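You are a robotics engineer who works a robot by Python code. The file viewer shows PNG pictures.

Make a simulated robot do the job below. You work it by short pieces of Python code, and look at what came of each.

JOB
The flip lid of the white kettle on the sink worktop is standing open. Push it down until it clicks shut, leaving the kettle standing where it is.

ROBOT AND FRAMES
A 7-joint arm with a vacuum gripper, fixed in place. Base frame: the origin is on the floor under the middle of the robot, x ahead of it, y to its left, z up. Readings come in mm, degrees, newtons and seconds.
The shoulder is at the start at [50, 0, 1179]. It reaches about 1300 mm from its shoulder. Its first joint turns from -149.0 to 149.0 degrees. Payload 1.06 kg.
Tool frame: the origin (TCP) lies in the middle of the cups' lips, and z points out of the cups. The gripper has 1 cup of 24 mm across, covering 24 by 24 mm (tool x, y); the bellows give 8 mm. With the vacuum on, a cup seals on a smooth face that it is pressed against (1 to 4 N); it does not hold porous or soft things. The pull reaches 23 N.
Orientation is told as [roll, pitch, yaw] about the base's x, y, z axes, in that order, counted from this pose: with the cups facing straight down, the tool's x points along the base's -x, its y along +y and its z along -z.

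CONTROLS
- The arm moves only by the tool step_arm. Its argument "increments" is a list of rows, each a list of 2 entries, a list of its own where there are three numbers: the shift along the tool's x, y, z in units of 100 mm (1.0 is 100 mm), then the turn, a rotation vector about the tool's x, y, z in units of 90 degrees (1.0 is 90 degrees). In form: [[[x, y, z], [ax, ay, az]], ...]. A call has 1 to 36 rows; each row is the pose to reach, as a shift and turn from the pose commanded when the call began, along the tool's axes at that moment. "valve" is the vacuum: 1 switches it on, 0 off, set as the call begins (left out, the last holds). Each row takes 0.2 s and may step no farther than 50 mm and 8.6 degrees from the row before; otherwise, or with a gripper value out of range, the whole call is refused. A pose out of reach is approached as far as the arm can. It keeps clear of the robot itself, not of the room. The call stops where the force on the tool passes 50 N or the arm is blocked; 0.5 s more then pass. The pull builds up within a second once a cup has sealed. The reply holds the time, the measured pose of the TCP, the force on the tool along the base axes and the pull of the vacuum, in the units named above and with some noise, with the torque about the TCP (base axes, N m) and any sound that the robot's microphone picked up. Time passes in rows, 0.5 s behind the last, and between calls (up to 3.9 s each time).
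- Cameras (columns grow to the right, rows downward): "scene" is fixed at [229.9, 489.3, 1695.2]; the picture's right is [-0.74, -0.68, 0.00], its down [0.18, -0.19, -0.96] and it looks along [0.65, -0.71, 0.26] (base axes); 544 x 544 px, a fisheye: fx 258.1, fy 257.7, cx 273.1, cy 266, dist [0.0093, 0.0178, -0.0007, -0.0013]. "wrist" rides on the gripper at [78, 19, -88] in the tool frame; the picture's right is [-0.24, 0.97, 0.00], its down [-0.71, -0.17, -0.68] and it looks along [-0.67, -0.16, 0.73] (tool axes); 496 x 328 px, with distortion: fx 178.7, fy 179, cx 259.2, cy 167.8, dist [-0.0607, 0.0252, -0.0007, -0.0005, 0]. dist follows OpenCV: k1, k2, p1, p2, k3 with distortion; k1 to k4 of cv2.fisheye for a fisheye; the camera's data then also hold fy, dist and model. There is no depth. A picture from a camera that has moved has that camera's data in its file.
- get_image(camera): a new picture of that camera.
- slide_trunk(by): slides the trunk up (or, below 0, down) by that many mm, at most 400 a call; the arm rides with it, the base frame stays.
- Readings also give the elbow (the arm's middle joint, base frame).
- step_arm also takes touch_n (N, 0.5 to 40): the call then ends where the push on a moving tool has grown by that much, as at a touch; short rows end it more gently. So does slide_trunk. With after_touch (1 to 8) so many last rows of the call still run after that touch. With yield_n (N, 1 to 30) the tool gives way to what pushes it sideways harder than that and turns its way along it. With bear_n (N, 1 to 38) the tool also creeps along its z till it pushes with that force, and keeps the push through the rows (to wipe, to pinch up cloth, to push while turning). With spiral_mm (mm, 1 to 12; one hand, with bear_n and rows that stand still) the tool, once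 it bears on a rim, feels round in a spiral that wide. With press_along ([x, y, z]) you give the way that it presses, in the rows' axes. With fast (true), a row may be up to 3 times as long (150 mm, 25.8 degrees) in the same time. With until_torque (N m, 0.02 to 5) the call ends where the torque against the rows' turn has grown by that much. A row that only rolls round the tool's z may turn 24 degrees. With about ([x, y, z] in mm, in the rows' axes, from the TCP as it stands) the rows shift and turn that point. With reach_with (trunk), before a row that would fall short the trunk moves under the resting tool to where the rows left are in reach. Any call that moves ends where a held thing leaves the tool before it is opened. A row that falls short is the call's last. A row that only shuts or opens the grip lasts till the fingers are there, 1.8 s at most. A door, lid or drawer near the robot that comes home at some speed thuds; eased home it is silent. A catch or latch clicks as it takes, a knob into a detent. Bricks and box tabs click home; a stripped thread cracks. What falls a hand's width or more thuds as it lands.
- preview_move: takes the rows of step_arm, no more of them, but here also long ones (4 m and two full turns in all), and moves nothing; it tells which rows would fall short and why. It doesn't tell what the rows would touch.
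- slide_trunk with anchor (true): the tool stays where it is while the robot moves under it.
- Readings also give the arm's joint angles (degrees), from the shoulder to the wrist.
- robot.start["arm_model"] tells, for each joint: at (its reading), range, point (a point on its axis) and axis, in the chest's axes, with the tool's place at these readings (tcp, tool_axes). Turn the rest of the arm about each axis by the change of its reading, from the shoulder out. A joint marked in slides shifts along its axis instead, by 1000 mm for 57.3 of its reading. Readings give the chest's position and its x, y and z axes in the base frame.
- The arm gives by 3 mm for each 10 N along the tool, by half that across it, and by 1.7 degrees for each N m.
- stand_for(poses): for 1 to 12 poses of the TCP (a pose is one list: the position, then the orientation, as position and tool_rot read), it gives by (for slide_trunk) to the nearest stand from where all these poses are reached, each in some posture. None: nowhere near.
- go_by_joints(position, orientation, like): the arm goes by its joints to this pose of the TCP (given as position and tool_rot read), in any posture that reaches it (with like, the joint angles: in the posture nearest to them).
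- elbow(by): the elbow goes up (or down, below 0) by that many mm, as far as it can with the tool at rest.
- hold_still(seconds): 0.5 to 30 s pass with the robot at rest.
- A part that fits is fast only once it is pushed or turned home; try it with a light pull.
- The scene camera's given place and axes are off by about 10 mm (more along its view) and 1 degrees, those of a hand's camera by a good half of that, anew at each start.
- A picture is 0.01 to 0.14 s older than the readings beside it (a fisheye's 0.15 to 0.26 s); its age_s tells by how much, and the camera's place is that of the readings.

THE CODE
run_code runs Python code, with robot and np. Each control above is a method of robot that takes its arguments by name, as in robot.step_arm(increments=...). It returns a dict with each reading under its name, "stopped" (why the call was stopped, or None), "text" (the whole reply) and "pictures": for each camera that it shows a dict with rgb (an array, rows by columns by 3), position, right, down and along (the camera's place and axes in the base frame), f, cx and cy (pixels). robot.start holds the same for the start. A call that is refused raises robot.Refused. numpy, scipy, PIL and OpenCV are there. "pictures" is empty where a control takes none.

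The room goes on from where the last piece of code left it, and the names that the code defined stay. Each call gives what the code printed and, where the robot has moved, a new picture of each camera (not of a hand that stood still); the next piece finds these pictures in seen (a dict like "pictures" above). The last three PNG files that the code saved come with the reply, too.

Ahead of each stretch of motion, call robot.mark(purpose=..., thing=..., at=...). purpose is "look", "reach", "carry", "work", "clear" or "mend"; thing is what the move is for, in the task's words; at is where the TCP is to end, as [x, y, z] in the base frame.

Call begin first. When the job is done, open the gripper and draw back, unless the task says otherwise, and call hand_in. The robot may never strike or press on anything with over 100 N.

Request:
begin()

```text
The code runs in /workdir/runs/start0.
time: 0.0
position: [846.2, 408.8, 1331.5]
tool_rot: [0.0, -0.1, 0.0]
ft_force: [0.1, 0.7, 0.8]
ft_torque: [0.02, 0.02, 0.0]
pull: 0.1
joint angles: [-27.2, 111.1, 11.7, 15.7, 0.0, -111.1, 27.2]
elbow: [765.3, 365.5, 1489.1]
trunk travel left (down, up): [-674.0, 36.0]
chest position: [0.8, 1.0, 1179.4]
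chest axes: [[1.0, 0.0002, 0.0], [-0.0002, 1.0, -0.0001], [0.0, 0.0001, 1.0]]
at 0 s; pictures: scene, wrist
```

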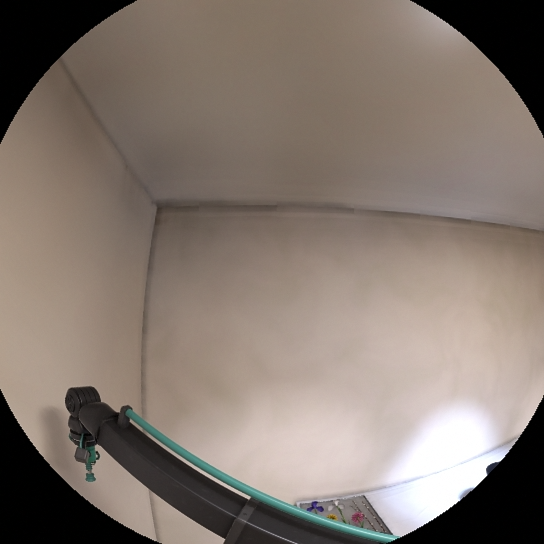

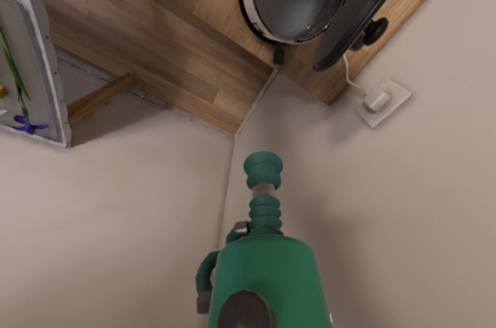

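```python
import numpy as np, cv2
from PIL import Image
s=robot.start
for k,v in s.items():
    if k!='pictures': print(k,v)
for c,p in s['pictures'].items():
    print(c,{k:v for k,v in p.items() if k!='rgb'})
Image.fromarray(s['pictures']['wrist']['rgb']).resize((1488,984),Image.LANCZOS).save('w0.png')
Image.fromarray(s['pictures']['scene']['rgb']).resize((1088,1088),Image.LANCZOS).save('s0.png')
```

```text
stopped None
text time: 0.0
position: [846.2, 408.8, 1331.5]
tool_rot: [0.0, -0.1, 0.0]
ft_force: [0.1, 0.7, 0.8]
ft_torque: [0.02, 0.02, 0.0]
pull: 0.1
joint angles: [-27.2, 111.1, 11.7, 15.7, 0.0, -111.1, 27.2]
elbow: [765.3, 365.5, 1489.1]
trunk travel left (down, up): [-674.0, 36.0]
chest position: [0.8, 1.0, 1179.4]
chest axes: [[1.0, 0.0002, 0.0], [-0.0002, 1.0, -0.0001], [0.0, 0.0001, 1.0]]
time 0.0
position [846.2, 408.8, 1331.5]
tool_rot [0.0, -0.1, 0.0]
ft_force [0.1, 0.7, 0.8]
ft_torque [0.02, 0.02, 0.0]
pull 0.1
joint angles [-27.2, 111.1, 11.7, 15.7, 0.0, -111.1, 27.2]
elbow [765.3, 365.5, 1489.1]
trunk travel left (down, up) [-674.0, 36.0]
chest position [0.8, 1.0, 1179.4]
chest axes [[1.0, 0.0002, 0.0], [-0.0002, 1.0, -0.0001], [0.0, 0.0001, 1.0]]
arm_model {'at': [-27.17, 111.14, 11.72, 15.72, 0.03, -111.07, 27.19], 'range': [[-147.0, 147.0], [38.0, 138.0], [0.0, 18.0], [0.0, 18.0], [-164.0, 164.0], [-115.0, 115.0], [-172.0, 172.0]], 'point': [[50.0, -0.1, -129.9], [50.0, -0.1, 0.1], [518.5, 240.3, 203.7], [762.8, 365.7, 309.8], [762.8, 365.7, 309.8], [845.8, 408.3, 345.9], [845.8, 408.4, 280.9]], 'axis': [[0.0, 0.0001, -1.0], [0.4567, -0.8896, -0.0001], [0.8298, 0.4259, 0.3606], [0.8298, 0.4259, 0.3606], [0.8298, 0.4259, 0.3606], [0.4569, -0.8895, -0.0006], [0.0009, 0.0011, -1.0]], 'slides': [False, False, True, True, False, False, False], 'tcp':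 [845.9, 408.5, 152.9], 'tool_axes': [[-1.0, 0.0001, -0.0009], [0.0001, 1.0, 0.0011], [0.0009, 0.0011, -1.0]]}
scene {'position': array([ 229.9,  489.3, 1695.2]), 'right': array([-0.7376, -0.6752,  0.    ]), 'down': array([ 0.1774, -0.1937, -0.9649]), 'along': array([ 0.6515, -0.7117,  0.2627]), 'f': 258.1, 'cx': 273.1, 'cy': 266.0, 'fy': 257.7, 'dist': array([ 0.0093,  0.0178, -0.0007, -0.0013]), 'model': 'fisheye', 'age_s': 0.212}
wrist {'position': array([ 767.9,  426.2, 1419. ]), 'right': array([2.344e-01, 9.722e-01, 3.000e-04]), 'down': array([ 0.7068, -0.1706,  0.6865]), 'along': array([ 0.6674, -0.1606, -0.7271]), 'f': 178.7, 'cx': 259.2, 'cy': 167.8, 'fy': 179.0, 'dist': array([-0.0607,  0.0252, -0.0007, -0.0005,  0.    ]), 'model': 'radial', 'age_s': 0.09}
at 0 s; pictures: w0.png, s0.png
```

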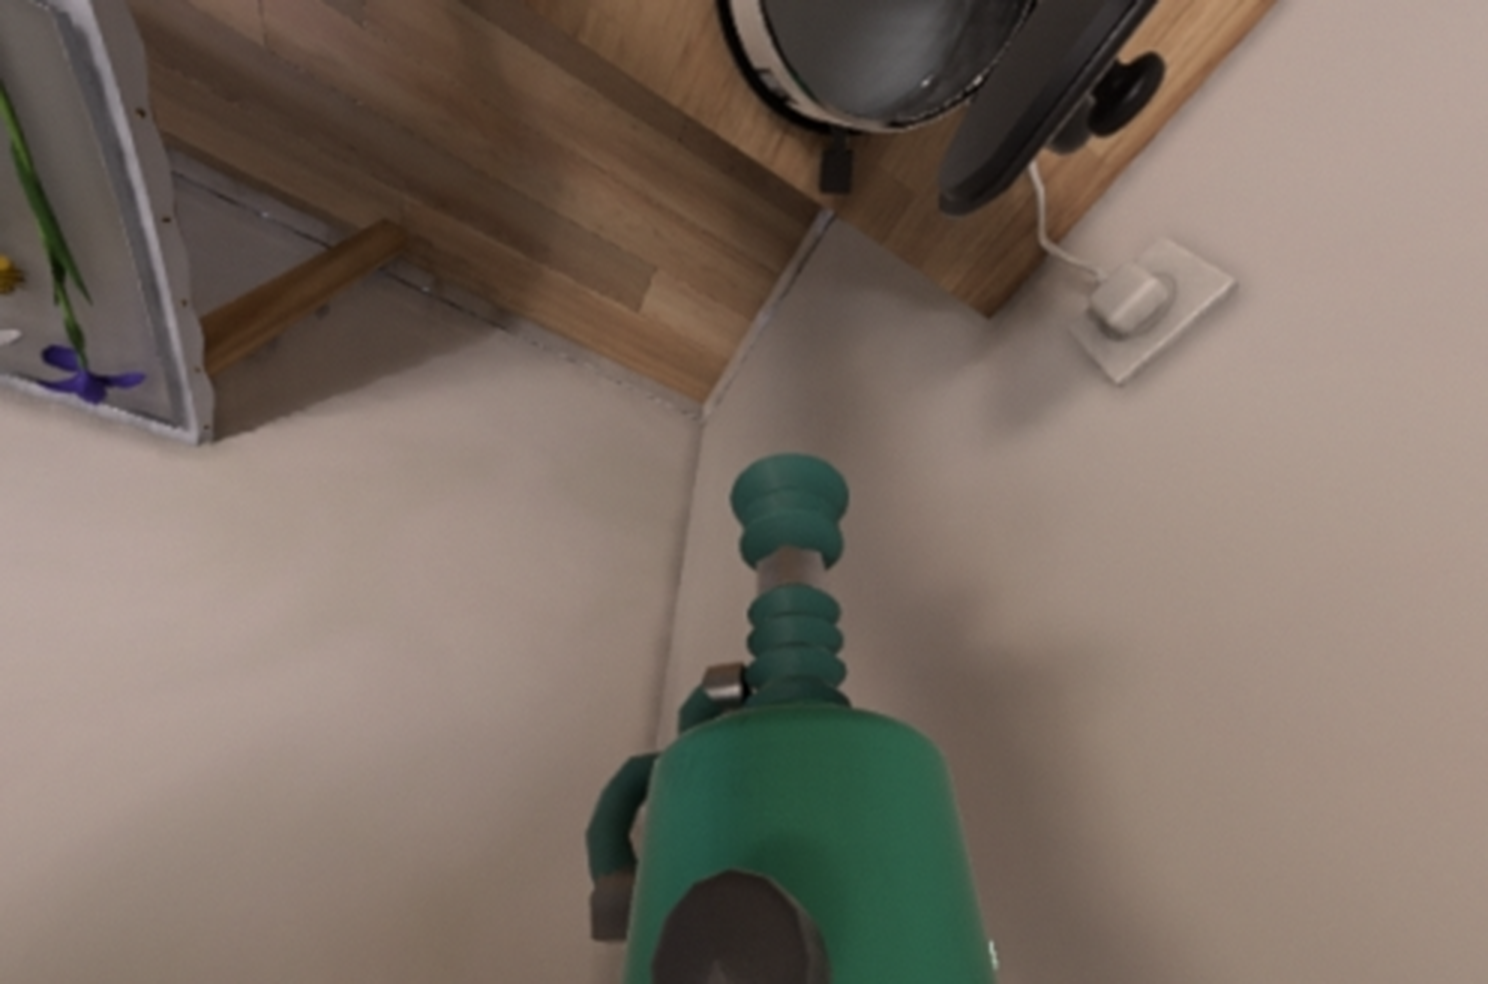

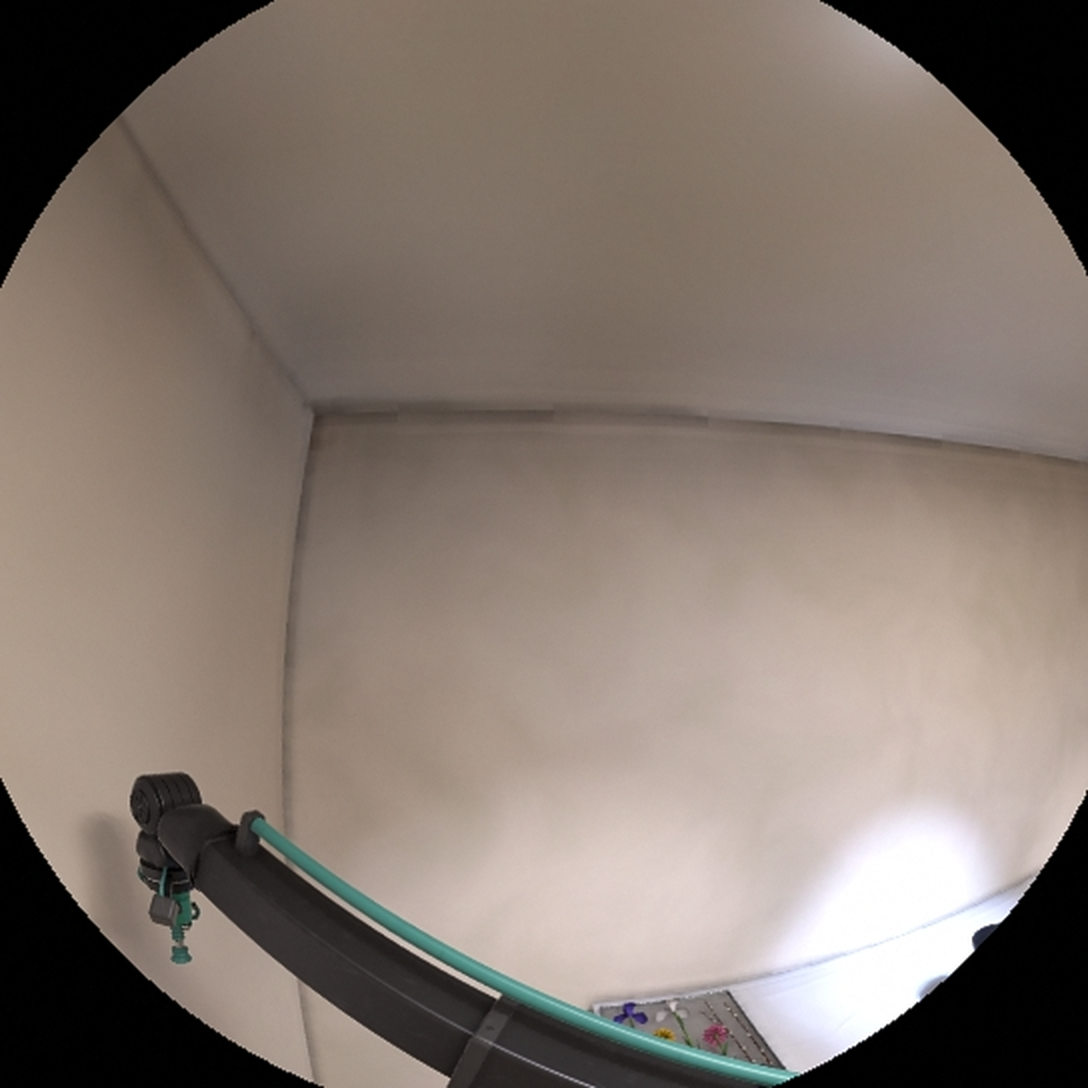

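```python
from scipy.spatial.transform import Rotation as Rot
def K(p): return np.array([[p['f'],0,p['cx']],[0,p['fy'],p['cy']],[0,0,1.]])
def Rc(p): return np.array([p['right'],p['down'],p['along']]).T
def ray(p,u,v):
    pt=np.array([[[u,v]]],float)
    if p['model']=='fisheye': n=cv2.fisheye.undistortPoints(pt,K(p),np.array(p['dist']))[0,0]
    else: n=cv2.undistortPointsIter(pt,K(p),np.array(p['dist']),None,None,(3,100,1e-9))[0,0]
    d=Rc(p)@np.array([n[0],n[1],1]); return d/np.linalg.norm(d)
def atz(p,u,v,z):
    d=ray(p,u,v); return p['position']+d*(z-p['position'][2])/d[2]
def proj(p,X):
    X=np.atleast_2d(X).astype(float); c=(X-p['position'])@Rc(p)
    return cv2.projectPoints(c.reshape(-1,1,3),np.zeros(3),np.zeros(3),K(p),np.array(p['dist']))[0].reshape(-1,2)
np.set_printoptions(precision=1,suppress=True)
w0=s['pictures']['wrist']
for n,(u,v,z) in dict(floorcorner=(703,415,0),floorwall=(830,215,0),wt_corner=(990,318,900),wt_back=(1280,0,900),wt_side=(520,0,900),rimA=(880,128,1100),rimB=(755,0,1100),rimC=(1035,0,1100),lidtip=(950,210,1180),knob=(1130,90,1170),sw=(836,170,920)).items():
    print(n,atz(w0,u/3,v/3,z))
Image.fromarray(w0['rgb'][0:140,220:440]).resize((1320,840),Image.LANCZOS).save('w0c.png')
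```

```text
floorcorner [1642.7  -26.4    0. ]
floorwall [1161.2  463.7    0. ]
wt_corner [1043.7  582.   900. ]
wt_back [848.  777.8 900. ]
wt_side [717.6 248.  900. ]
rimA [ 822.   466.1 1100. ]
rimB [ 761.6  417.7 1100. ]
rimC [ 790.3  538.3 1100. ]
lidtip [ 843.4  480.9 1180. ]
knob [ 819.4  551.  1170. ]
sw [873.5 450.1 920. ]
at 0 s; pictures: w0c.png
```

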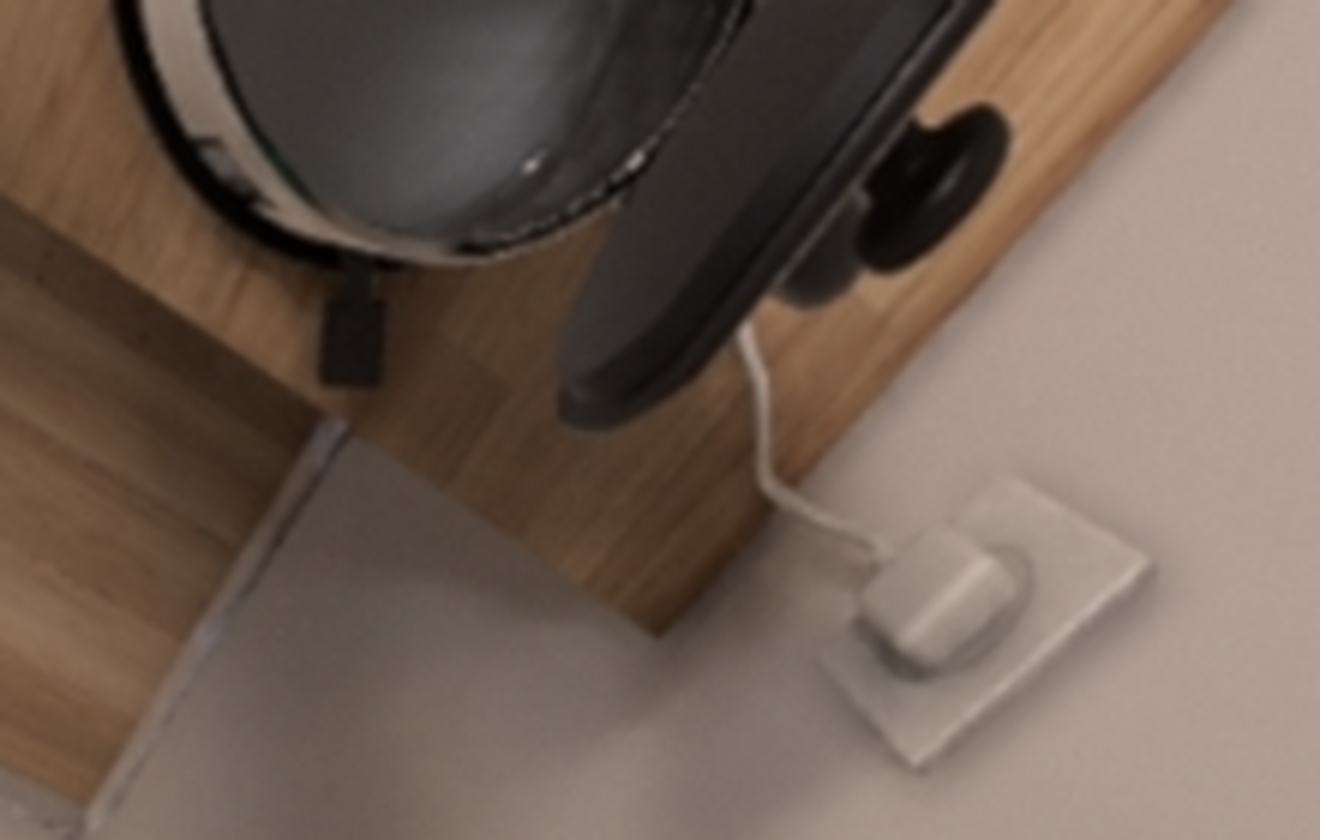

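```python
def circ(P):
    P=np.array(P)[:,:2]; A=np.c_[2*P,np.ones(len(P))]; b=(P**2).sum(1); x=np.linalg.lstsq(A,b,rcond=None)[0]
    return x[:2],np.sqrt(x[2]+x[0]**2+x[1]**2)
cv=lambda L:[((u+.5)/6-.5+220,(v+.5)/6-.5) for u,v in L]
base=cv([(113,0),(140,100),(200,190),(260,240),(330,265)])
rim=cv([(208,0),(235,100),(290,185),(360,228),(460,245),(560,218),(640,160),(700,80),(742,5)])
print(circ([atz(w0,u,v,920) for u,v in base]))
for z in (1050,1100,1150,1200): print(z,circ([atz(w0,u,v,z) for u,v in rim]))
R0=np.diag([-1.,1,-1])
def Rtool(rpy): return Rot.from_euler('xyz',rpy,degrees=True).as_matrix()@R0
cmdP=np.array(s['position']); cmdR=Rtool(s['tool_rot'])
def rows_for(poses,P0=None,Rr=None):
    P0=cmdP if P0 is None else P0; Rr=cmdR if Rr is None else Rr
    return [[(Rr.T@(np.array(P)-P0)/100).tolist(),(Rot.from_matrix(Rr.T@R).as_rotvec(degrees=True)/90).tolist()] for P,R in poses]
def line(P1,R1,n,P0=None,Rr=None,ease=True):
    P0=cmdP if P0 is None else P0; Rr=cmdR if Rr is None else Rr
    rv=Rot.from_matrix(Rr.T@R1).as_rotvec(); out=[]
    for i in range(1,n+1):
        t=i/n
        if ease: t=t*t*(3-2*t)
        out.append((P0+(np.array(P1)-P0)*t,Rr@Rot.from_rotvec(rv*t).as_matrix()))
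    return out
poses=line([790,535,1335],Rtool([0,0,-32]),8)
print(robot.preview_move(increments=rows_for(poses))['text'])
```

```text
(array([758.2, 478.2]), np.float64(92.39859006934154))
1050 (array([759.2, 490.4]), np.float64(71.19309847813763))
1100 (array([760.4, 481.7]), np.float64(61.54633716674386))
1150 (array([761.6, 473. ]), np.float64(51.899575855356346))
1200 (array([762.7, 464.3]), np.float64(42.252814543939074))
every row is in reach
at 0 s; pictures: scene, wrist
```

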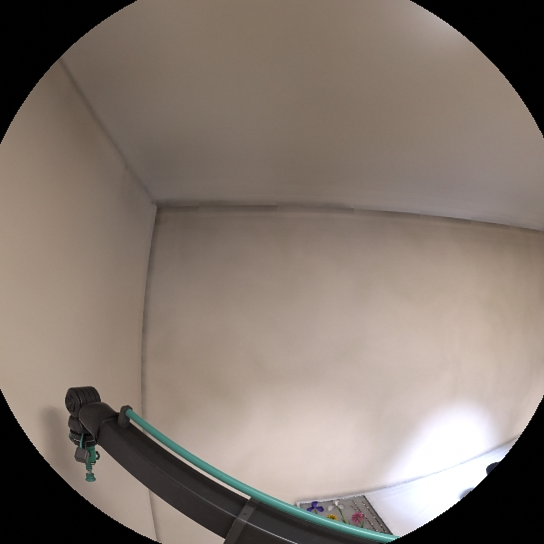

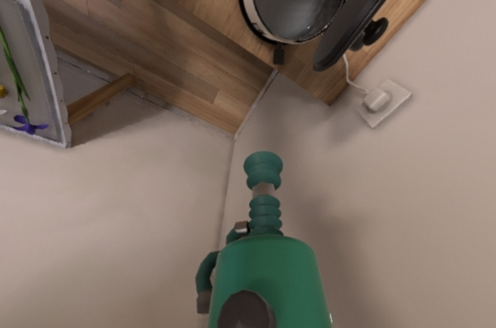

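```python
def go(poses,**kw):
    global cmdP,cmdR
    r=robot.step_arm(increments=rows_for(poses),**kw)
    if r['stopped'] is None: cmdP,cmdR=np.array(poses[-1][0],float),poses[-1][1]
    else: cmdP,cmdR=np.array(r['position']),Rtool(r['tool_rot'])
    print(r['text']); return r
robot.mark(purpose="reach",thing="flip lid of the white kettle",at=[785,540,1333])
r=go(line([785,540,1333],Rtool([0,0,-32]),8),valve=0)
w1=robot.get_image(camera='wrist')['pictures']['wrist']
Image.fromarray(w1['rgb']).resize((1488,984),Image.LANCZOS).save('w1.png')
```

```text
time: 2.1
position: [783.9, 541.2, 1334.0]
tool_rot: [-0.2, -0.1, -32.2]
ft_force: [0.2, 0.4, 0.6]
ft_torque: [0.03, -0.02, -0.03]
pull: 0.1
joint angles: [-36.4, 110.9, 12.3, 16.1, 0.0, -111.0, 68.4]
elbow: [708.9, 487.1, 1492.5]
joints allow a turn about the tool's z of: [100.0, -70.0]
trunk travel left (down, up): [-674.0, 36.0]
chest position: [0.8, 1.1, 1179.4]
chest axes: [[1.0, 0.0, 0.0], [0.0, 1.0, -0.0001], [0.0, 0.0001, 1.0]]
at 2 s; pictures: scene, wrist, w1.png
```

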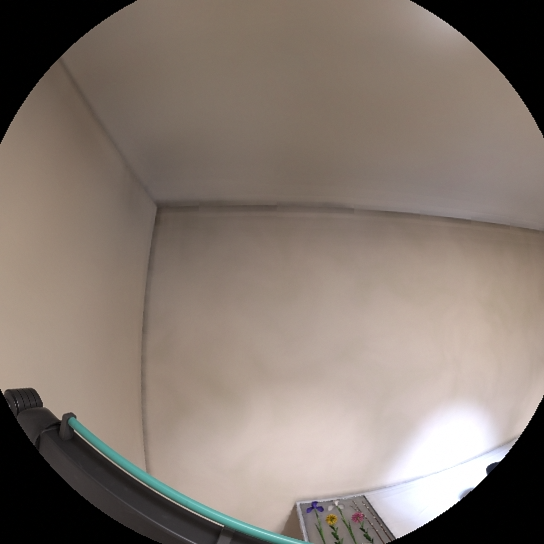

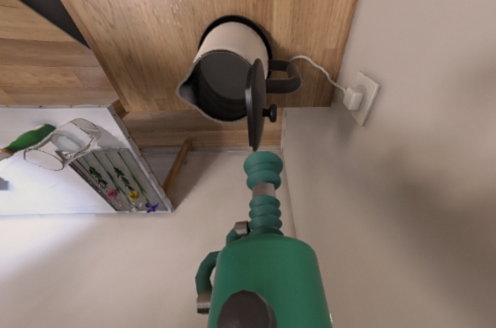

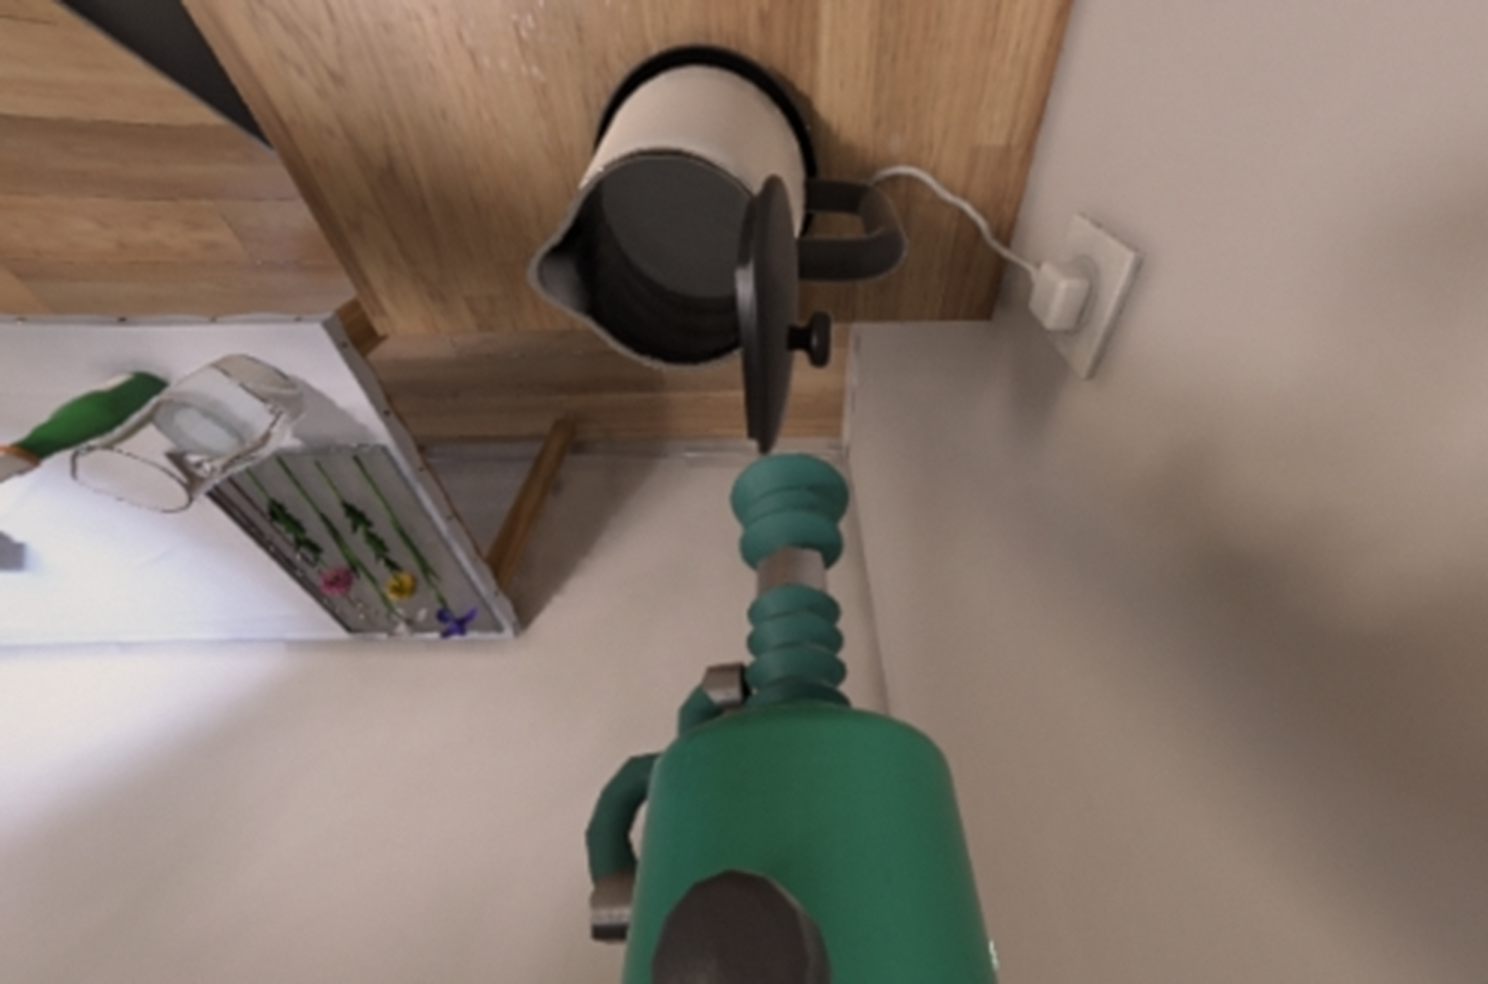

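```python
print({k:(v.tolist() if hasattr(v,'tolist') else v) for k,v in w1.items() if k!='rgb'})
def crop(p,x0,y0,x1,y1,k,name,g=0.6,pts=None):
    a=(255*(p['rgb'][y0:y1,x0:x1]/255.)**g).astype(np.uint8)
    a=np.array(Image.fromarray(a).resize(((x1-x0)*k,(y1-y0)*k),Image.BICUBIC))
    if pts is not None:
        for X,col in pts:
            for u,v in proj(p,X):
                cv2.circle(a,(int(round((u-x0+.5)*k-.5)),int(round((v-y0+.5)*k-.5))),1,col,-1)
    Image.fromarray(a).save(name)
crop(w1,165,5,315,160,7,'w1c.png')
crop(w0,230,0,400,85,7,'w0c.png')
```

```text
{'position': [729.1, 597.3, 1423.0], 'right': [0.715, 0.6991, -0.0031], 'down': [0.5109, -0.5193, 0.6851], 'along': [0.4774, -0.4913, -0.7285], 'f': 178.7, 'cx': 259.2, 'cy': 167.8, 'fy': 179.0, 'dist': [-0.0607, 0.0252, -0.0007, -0.0005, 0.0], 'model': 'radial', 'age_s': 0.095}
at 2 s; pictures: w1c.png, w0c.png
```

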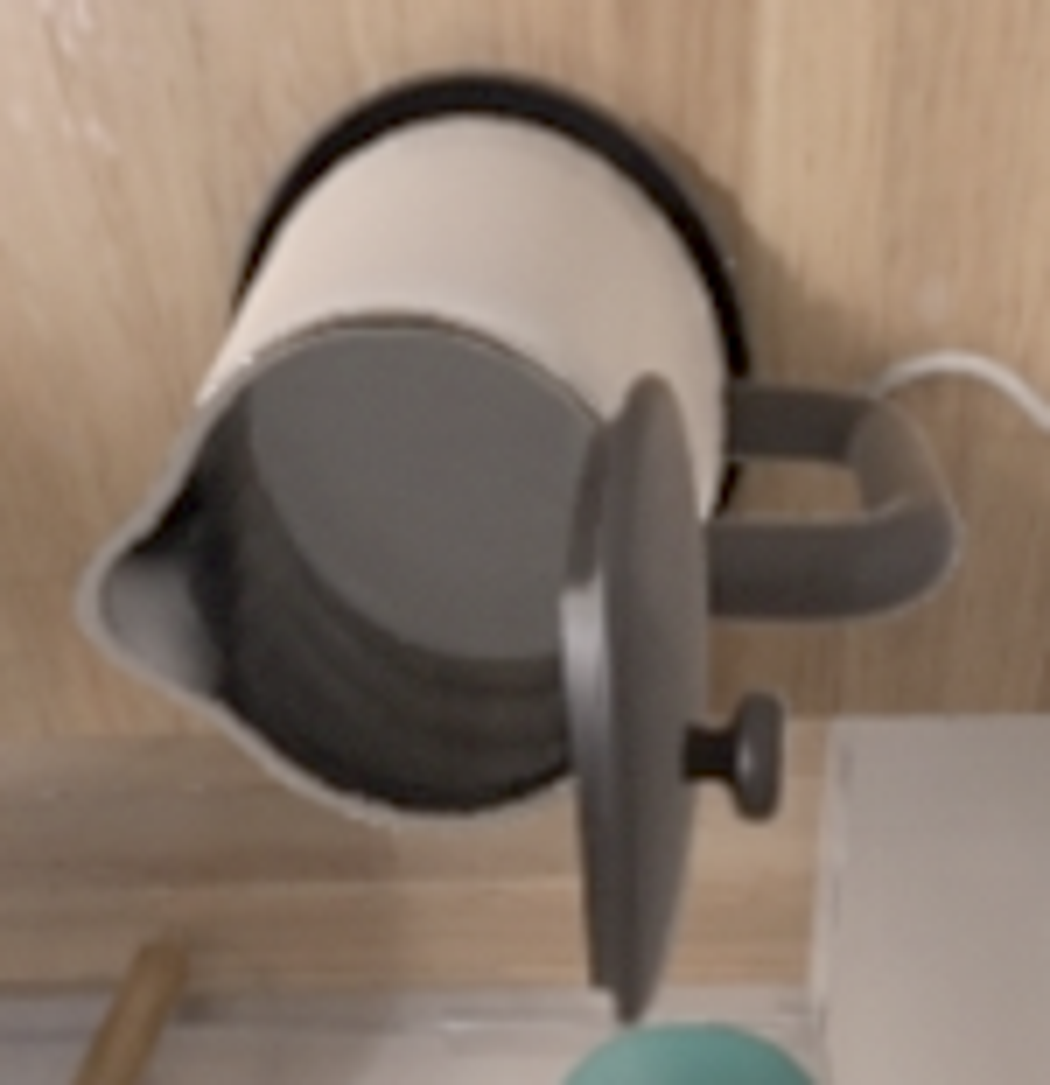

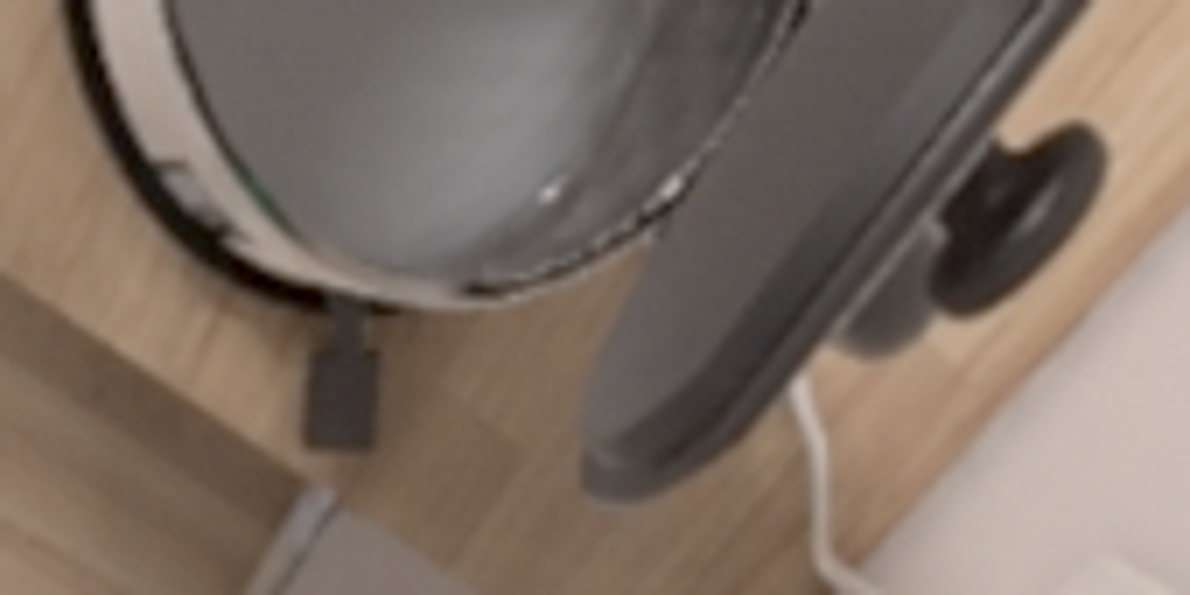

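```python
c1=lambda L:[((u+.5)/7-.5+165,(v+.5)/7-.5+5) for u,v in L]
c0=lambda L:[((u+.5)/7-.5+230,(v+.5)/7-.5) for u,v in L]
t3=lambda u,v:((u+.5)/3-.5,(v+.5)/3-.5)
def tri(obs):
    A=np.zeros((3,3));b=np.zeros(3)
    for p,(u,v) in obs:
        d=ray(p,u,v);M=np.eye(3)-np.outer(d,d);A+=M;b+=M@p['position']
    X=np.linalg.solve(A,b)
    return X,[proj(p,X)[0]-uv for p,uv in obs]
print('knob',tri([(w0,c0([(1020,218)])[0]),(w1,c1([(760,757)])[0])]))
print('wtcorner',tri([(w0,t3(990,318)),(w1,t3(993,320))]))
print('sock1',tri([(w0,t3(1238,284)),(w1,t3(1142,256))]))
print('sock2',tri([(w0,t3(1119,385)),(w1,t3(1088,378))]))
print('sock3',tri([(w0,t3(1167,238)),(w1,t3(1080,212))]))
print('tablecorner',tri([(w0,t3(200,443)),(w1,t3(515,637))]))
print('flower',tri([(w0,t3(85,382)),(w1,t3(455,623))]))
rim1=c1([(255,368),(310,335),(380,322),(450,329),(520,356),(590,412),(560,783),(500,812),(440,820),(380,812),(320,785),(270,750)])
rim0=c0([(168,0),(195,110),(250,200),(330,258),(420,285),(500,288),(580,262),(660,210),(740,115),(800,10)])
for z in (1090,1100,1110,1120,1130,1140):
    print(z,circ([atz(w0,u,v,z) for u,v in rim0]),circ([atz(w1,u,v,z) for u,v in rim1]), atz(w1,*c1([(78,603)])[0],z))
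base1=c1([(233,295),(275,190),(350,105),(470,68),(580,100),(680,190),(745,330)])
for z in (900,910,920): print(z,circ([atz(w1,u,v,z) for u,v in base1]),circ([atz(w0,u,v,z) for u,v in base]))
print('tcp px',proj(w1,r['position']),proj(w0,s['position']), t3(789.5,497))
```

```text
knob (array([ 814.3,  533.1, 1204.8]), [array([0.4, 2.1]), array([-1.1, -0.8])])
wtcorner (array([1046.3,  582.6,  897.5]), [array([0.3, 0.7]), array([-0.6, -0.5])])
sock1 (array([ 951.5,  671.8, 1098.7]), [array([0.4, 1.2]), array([-1. , -0.8])])
sock2 (array([1010.6,  613.6, 1096.3]), [array([0.3, 0.7]), array([-0.5, -0.5])])
sock3 (array([ 948.8,  671.6, 1016.3]), [array([0.2, 0.6]), array([-0.4, -0.4])])
tablecorner (array([1049.7, -651.3,  709.6]), [array([-0.3, -0.2]), array([0.2, 0. ])])
flower (array([ 923.3, -723.2,  696.4]), [array([-0.4, -0.2]), array([0.2, 0. ])])
1090 (array([759.2, 483.9]), np.float64(64.96904067705889)) (array([765.9, 467.3]), np.float64(63.597081652199485)) [ 700.7  404.1 1090. ]
1100 (array([759.5, 482.2]), np.float64(62.99429779932953)) (array([764.8, 471.2]), np.float64(61.68725938036329)) [ 701.6  409.9 1100. ]
1110 (array([759.8, 480.4]), np.float64(61.01955492160867)) (array([763.7, 475.1]), np.float64(59.77743710852899)) [ 702.4  415.7 1110. ]
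1120 (array([760. , 478.7]), np.float64(59.04481204389964)) (array([762.6, 479. ]), np.float64(57.867614836689256)) [ 703.3  421.5 1120. ]
1130 (array([760.3, 476.9]), np.float64(57.070069166171784)) (array([761.4, 482.9]), np.float64(55.9577925648482)) [ 704.1  427.3 1130. ]
1140 (array([760.6, 475.2]), np.float64(55.09532628844579)) (array([760.3, 486.8]), np.float64(54.04797029301052)) [ 705.   433.1 1140. ]
900 (array([761.3, 471.5]), np.float64(95.60638441179081)) (array([757.8, 480.3]), np.float64(96.10194037270952))
910 (array([760.7, 473.9]), np.float64(93.7783464689008)) (array([758. , 479.3]), np.float64(94.25026522103228))
920 (array([760.1, 476.3]), np.float64(91.95030852600578)) (array([758.2, 478.2]), np.float64(92.39859006934154))
tcp px [[259.6 162. ]] [[261.3 165.1]] (262.8333333333333, 165.33333333333334)
at 2 s; pictures: none, as the robot has not moved
```

```python
from scipy.optimize import least_squares
crop(w1,235,140,292,200,14,'cup.png',g=0.8)
def lidpts(C,az,th,rad,h,n=360):
    b=np.array([np.cos(az),np.sin(az),0]); a=np.array([-b[1],b[0],0]); z=np.array([0,0,1.])
    e=-b*np.cos(th)+z*np.sin(th); nn=b*np.sin(th)+z*np.cos(th)
    t=np.linspace(0,2*np.pi,n,endpoint=False)
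    return C+nn*h+rad*(np.outer(np.cos(t),e)+np.outer(np.sin(t),a))
def dpoly(P,q):
    A=P;B=np.roll(P,-1,0);d=B-A;t=np.clip(((q-A)*d).sum(1)/((d*d).sum(1)+1e-12),0,1)
    return np.linalg.norm(A+d*t[:,None]-q,axis=1).min()
def sil(p,X,pts):
    h=cv2.convexHull(proj(p,X).astype(np.float32),returnPoints=False)[:,0]
    P=proj(p,X)[h]
    return [dpoly(P,np.array(q))*np.sign(cv2.pointPolygonTest(P.astype(np.float32),(float(q[0]),float(q[1])),True)+1e-9) for q in pts]
L1=c1([(650,372),(628,398),(598,430),(575,500),(561,610),(566,700),(578,800),(585,900),(592,985),(627,1022),(655,975),(685,850),(705,680),(706,560),(692,450),(675,395)])
L0=c0([(650,250),(620,315),(590,385),(580,440),(583,485),(615,503),(670,487),(740,440),(800,375),(870,278),(1010,110),(1085,5)])
K1=c1([(760,692),(782,720),(783,770),(775,810),(755,822),(735,795),(737,715)])
K0=c0([(1080,120),(1107,160),(1085,225),(1030,285),(965,317),(930,290),(1040,140)])
def lidmodel(x):
    C=x[:3];az,th,R,Ri,hi,hd,hk,rk=x[3:11]
    lid=np.vstack([lidpts(C,az,th,R,0),lidpts(C,az,th,R,-2),lidpts(C,az,th,Ri,-hi)]+[lidpts(C,az,th,R*f,hd*(1-f*f)) for f in (.9,.75,.6,.4,.2,0.05)])
    kn=np.vstack([lidpts(C,az,th,rk-4+4*np.cos(q),hk+4*np.sin(q),90) for q in np.linspace(-1.57,1.57,7)])
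    return lid,kn
def res(x):
    lid,kn=lidmodel(x)
    return np.r_[sil(w1,lid,L1),sil(w0,lid,L0),sil(w1,kn,K1),sil(w0,kn,K0)]
x0=np.array([795,514,1195,np.radians(45),np.radians(80),60,55,9,9,26,12.])
f=least_squares(res,x0,x_scale=[1,1,1,.02,.02,1,1,1,1,1,1],diff_step=None)
print(f.x,np.degrees(f.x[3:5]),f.fun)
lid,kn=lidmodel(f.x)
crop(w1,165,5,315,160,7,'w1c.png',pts=[(lid[:1080],(255,0,0)),(kn[::3],(0,255,0))])
crop(w0,230,0,400,85,7,'w0c.png',pts=[(lid[:1080],(255,0,0)),(kn[::3],(0,255,0))])
```

```text
[ 802.2  517.9 1183.5    0.8    1.4   59.2   52.1    6.7    9.1   25.
   18. ] [44.8 81.1] [-0.2  0.7 -0.8 -0.8 -0.5  1.1  2.9  2.7 -0.4 -1.8 -0.9 -0.2 -0.2 -0.9
 -1.  -0.3 -2.6 -1.5 -0.8 -0.1  1.2  1.3 -0.7 -1.9 -1.1  1.3  1.7  2.3
  1.2  2.3  1.5  0.4 -1.5 -1.9 -1.7 -0.2 -0.7 -1.5 -0.5  2.8  4.8  1. ]
at 2 s; pictures: cup.png, w1c.png, w0c.png
```

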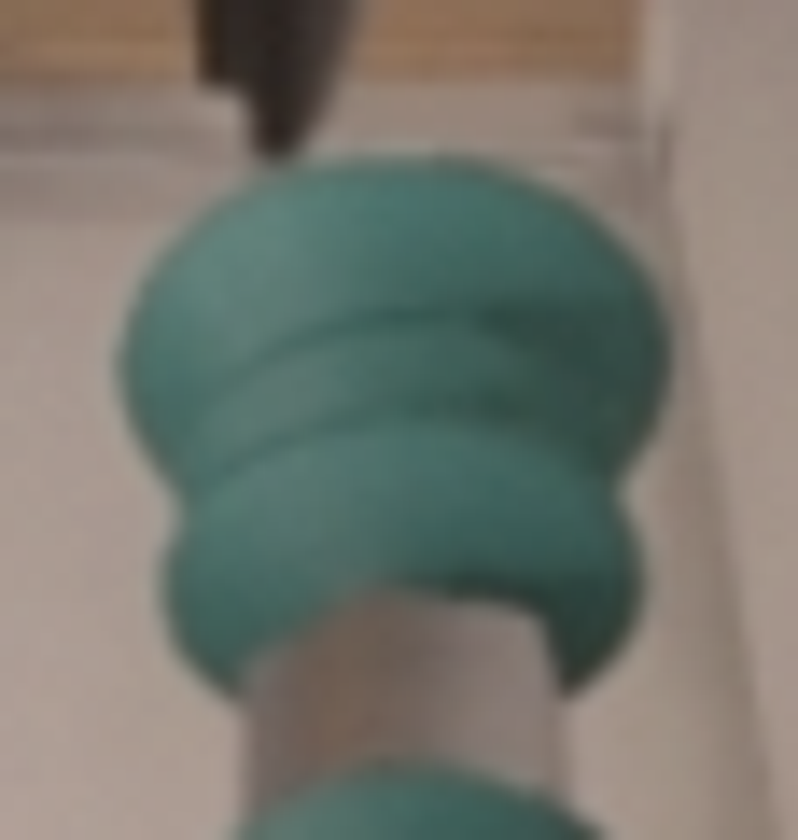

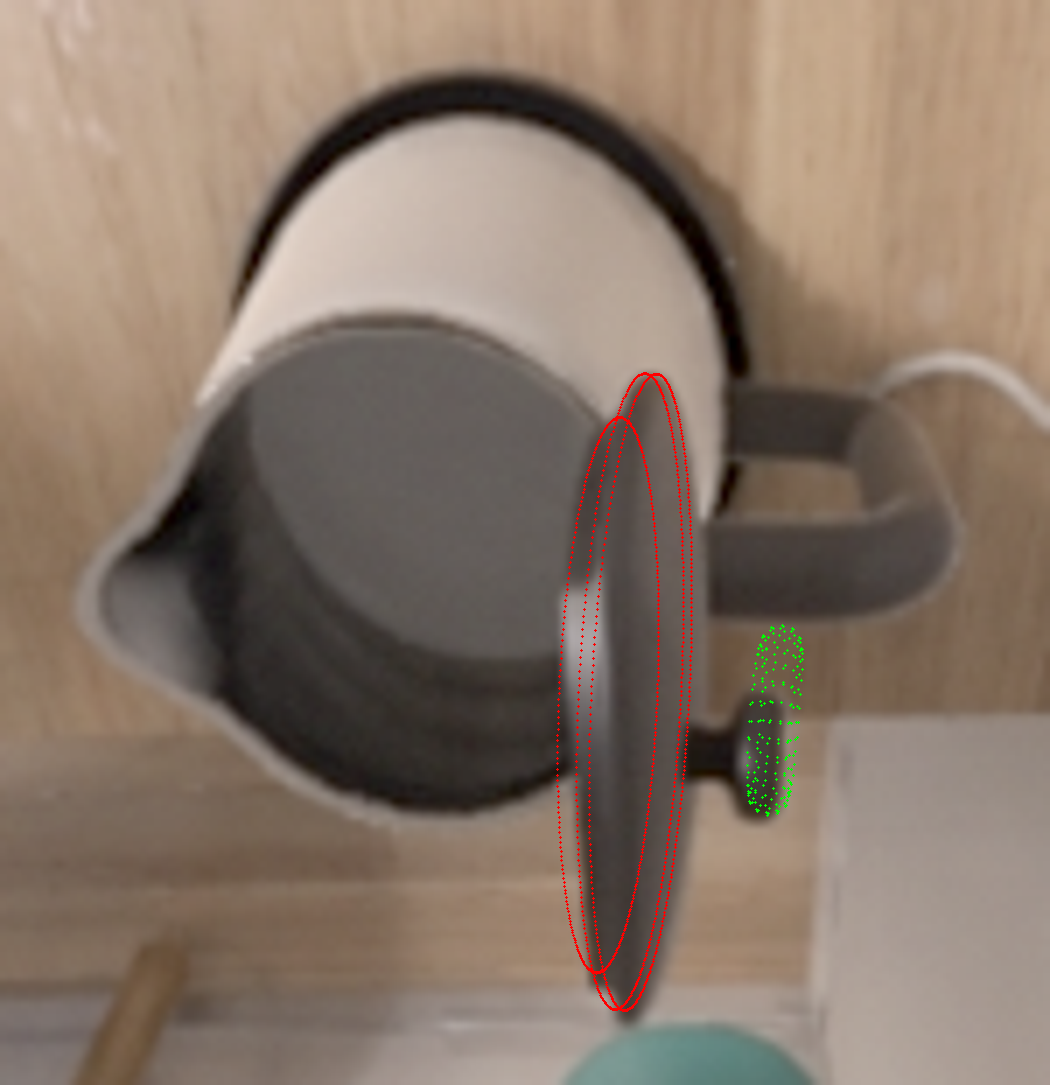

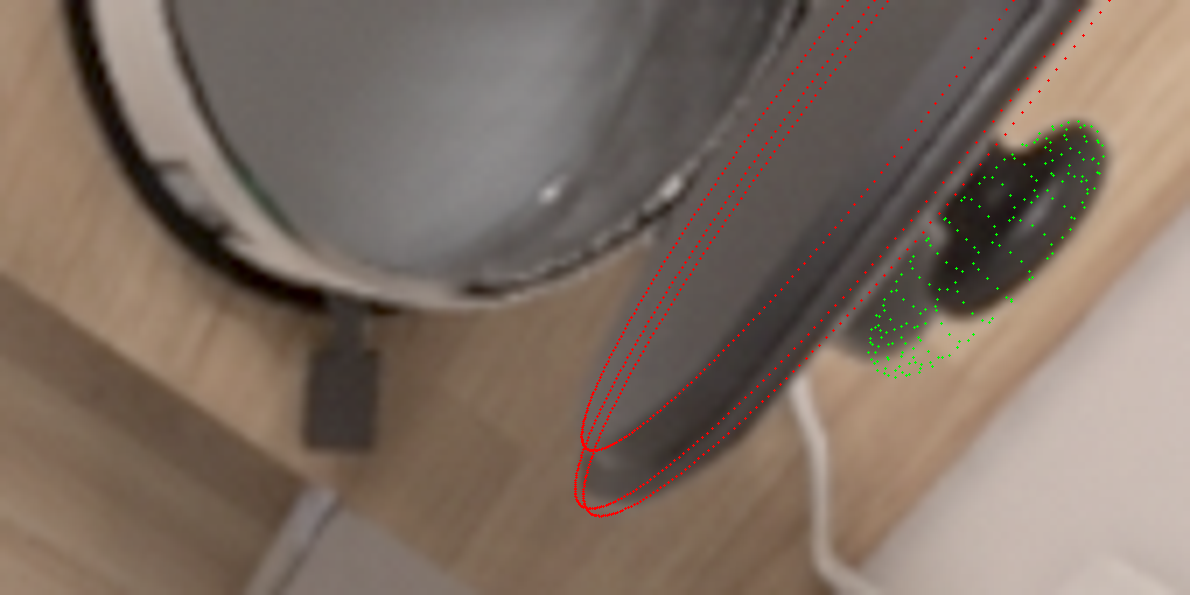

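```python
cupS=[((u+.5)/14-.5+235,(v+.5)/14-.5+140) for u,v in [(115,365),(135,290),(200,215),(300,167),(400,155),(500,170),(590,220),(650,290),(672,360)]]
# nominal mount in tool frame
Rm=Rtool(s['tool_rot']).T@Rc(w0); Rm=Rot.from_matrix(Rm).as_matrix(); tm=np.array([78,19,-88.])
print(Rtool(s['tool_rot']).T@(w0['position']-s['position']),Rtool(r['tool_rot']).T@(w1['position']-r['position']))
def adj(p,m,e=np.zeros(6)):
    q=dict(p);R=Rc(p);q['position']=p['position']+R@(m[:3]+e[:3]);R2=R@Rot.from_rotvec(np.radians(m[3:]+e[3:])).as_matrix()
    q['right'],q['down'],q['along']=R2.T;return q
wt=dict(w0);wt['position']=tm;wt['right'],wt['down'],wt['along']=Rm.T
pairs=[(t3(990,318),t3(993,320)),(t3(1238,284),t3(1142,256)),(t3(1119,385),t3(1088,378)),(t3(1167,238),t3(1080,212)),(t3(200,443),t3(515,637)),(t3(85,382),t3(455,623))]
def lidmodel(x):
    C=x[:3];az,th,R,Ri,hi,hd,hk,rk,ok=x[3:12]
    b=np.array([np.cos(az),np.sin(az),0]);e=-b*np.cos(th)+np.array([0,0,1])*np.sin(th)
    lid=np.vstack([lidpts(C,az,th,R,0,120),lidpts(C,az,th,R,-2,120),lidpts(C,az,th,Ri,-hi,120)]+[lidpts(C,az,th,R*f,hd*(1-f*f),120) for f in (.9,.75,.6,.4,.2,0.05)])
    kn=np.vstack([lidpts(C+e*ok,az,th,rk-3.5+3.5*np.cos(q),hk+3.5*np.sin(q),40) for q in np.linspace(-1.57,1.57,7)])
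    return lid,kn
def res2(x):
    m=x[12:18];e0=x[18:24];e1=x[24:30];cx,cy,rz,rr,bz,br=x[30:36]
    a0=adj(w0,m,e0);a1=adj(w1,m,e1)
    lid,kn=lidmodel(x)
    rimX=lidpts(np.array([cx,cy,rz]),0,0,rr,0,120);bX=lidpts(np.array([cx,cy,bz]),0,0,br,0,120)
    out=[sil(a1,lid,L1),sil(a0,lid,L0),sil(a1,kn,K1),sil(a0,kn,K0),sil(a0,rimX,rim0),sil(a1,rimX,rim1),sil(a0,bX,base),sil(a1,bX,base1),
         sil(adj(wt,m),lidpts(np.zeros(3),0,0,x[36],0,120),cupS)]
    for p0,p1 in pairs: out.append(np.ravel(tri([(a0,p0),(a1,p1)])[1]))
    out=np.concatenate(out)/0.4
    sg=np.array([.7]*3+[.12]*3)
    return np.r_[out,m/np.array([4,4,6,.6,.6,.6]),e0/sg,e1/sg,(x[36]-12.2)/.3]
x0=np.r_[798,514,1185,np.radians(45),np.radians(80),60,55,9,9,26,12.,20,np.zeros(18),761,478,1120,58,915,92,12]
f=least_squares(res2,x0,x_scale='jac',max_nfev=40)
x=f.x
print(x[:12],np.degrees(x[3:5]));print(x[12:18],x[18:30],x[30:]);print(np.sqrt(np.mean(f.fun**2)))
M=x[12:18]
lid,kn=lidmodel(x)
crop(adj(w1,M,x[24:30]),165,5,315,160,7,'w1c.png',pts=[(lid[:360],(255,0,0)),(kn[::3],(0,255,0))])
crop(adj(w0,M,x[18:24]),230,0,400,85,7,'w0c.png',pts=[(lid[:360],(255,0,0)),(kn[::3],(0,255,0))])
```

```text
[ 78.1  17.4 -87.6] [ 76.1  18.  -89.2]
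[ 806.7  515.  1181.     0.8    1.4   58.6   53.6    6.7    8.2   22.
   12.2   18. ] [46.1 81.1]
[-2.8 -2.2  7.9 -0.7  0.3  0.8] [ 0.2  0.2 -0.   0.  -0.1  0.1 -0.2 -0.1  0.1 -0.1  0.1 -0.1] [ 768.5  476.9 1119.6   57.3  936.6   88.2   12.3]
1.3769419657398012
at 2 s; pictures: w1c.png, w0c.png
```

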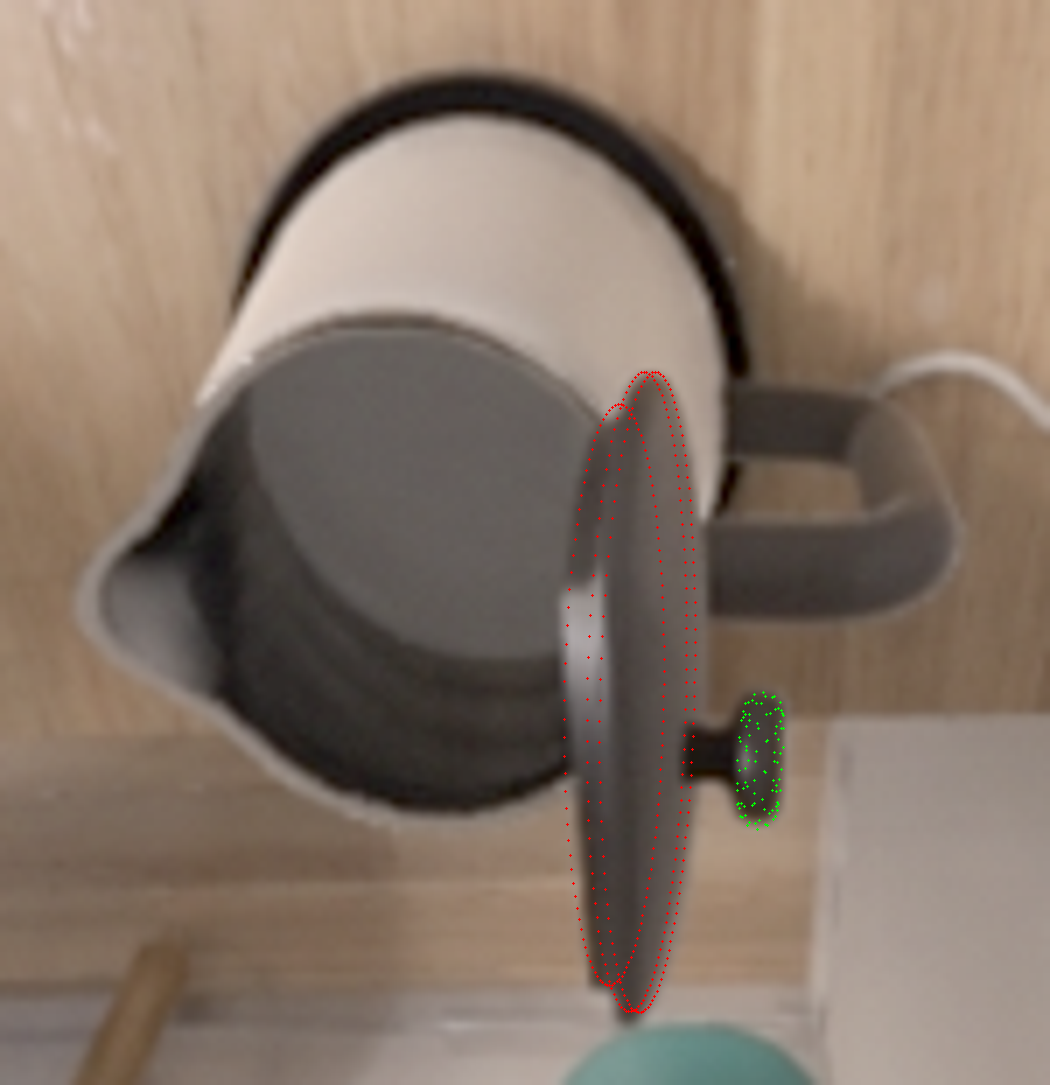

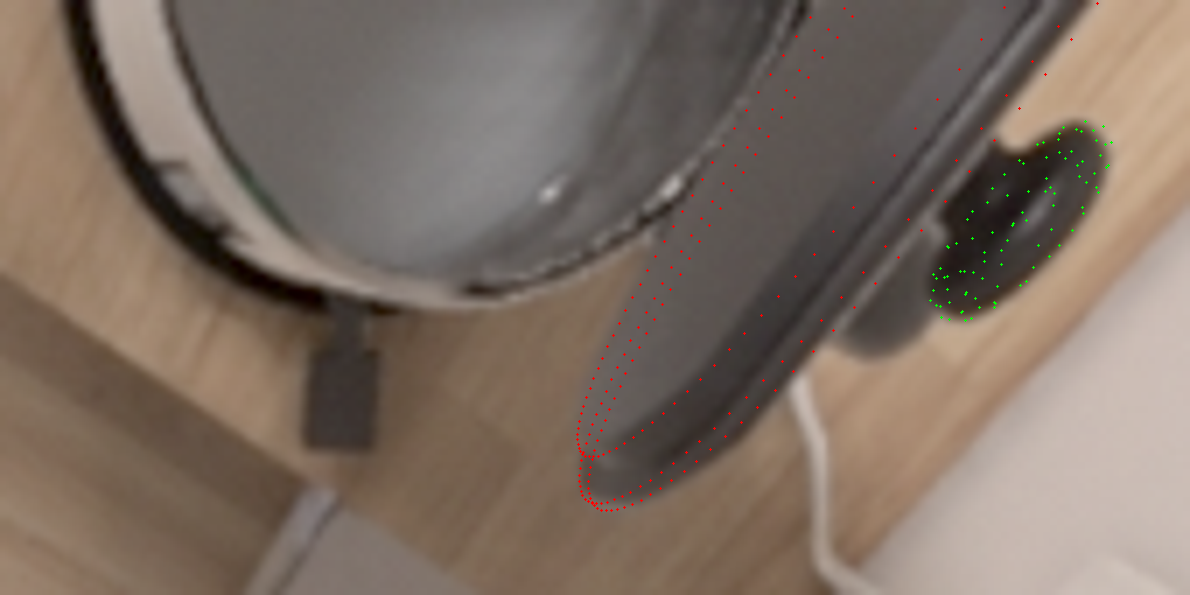

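```python
az=np.radians(45.3);b=np.array([np.cos(az),np.sin(az),0]);a=np.array([-b[1],b[0],0]);Z=np.array([0,0,1.])
Ck=np.array([767,477.5,0])
P=Ck+b*72+Z*1233
print(P)
robot.mark(purpose="reach",thing="flip lid of the white kettle",at=P.tolist())
r2=go(line(P,cmdR,7))
w2=robot.get_image(camera='wrist')['pictures']['wrist']
crop(adj(w2,M),110,0,330,200,5,'w2c.png',pts=[(lid[:360],(255,0,0)),(kn[::3],(0,255,0)),(lidpts(x[30:33],0,0,x[33],0,120),(0,0,255))])
crop(w2,110,0,330,200,5,'w2d.png')
```

```text
[ 817.6  528.7 1233. ]
time: 4.0
position: [817.4, 529.2, 1233.7]
tool_rot: [-0.1, 0.1, -32.0]
ft_force: [0.5, -0.6, 0.4]
ft_torque: [0.01, -0.01, 0.0]
pull: 0.1
joint angles: [-34.5, 104.8, 12.0, 15.7, 0.0, -105.0, 66.5]
elbow: [737.1, 474.8, 1402.9]
joints allow a turn about the tool's z of: [100.0, -230.0]
trunk travel left (down, up): [-674.0, 36.0]
chest position: [0.8, 1.0, 1179.4]
chest axes: [[1.0, 0.0, 0.0], [0.0, 1.0, -0.0001], [0.0, 0.0001, 1.0]]
at 4 s; pictures: scene, wrist, w2c.png, w2d.png
```

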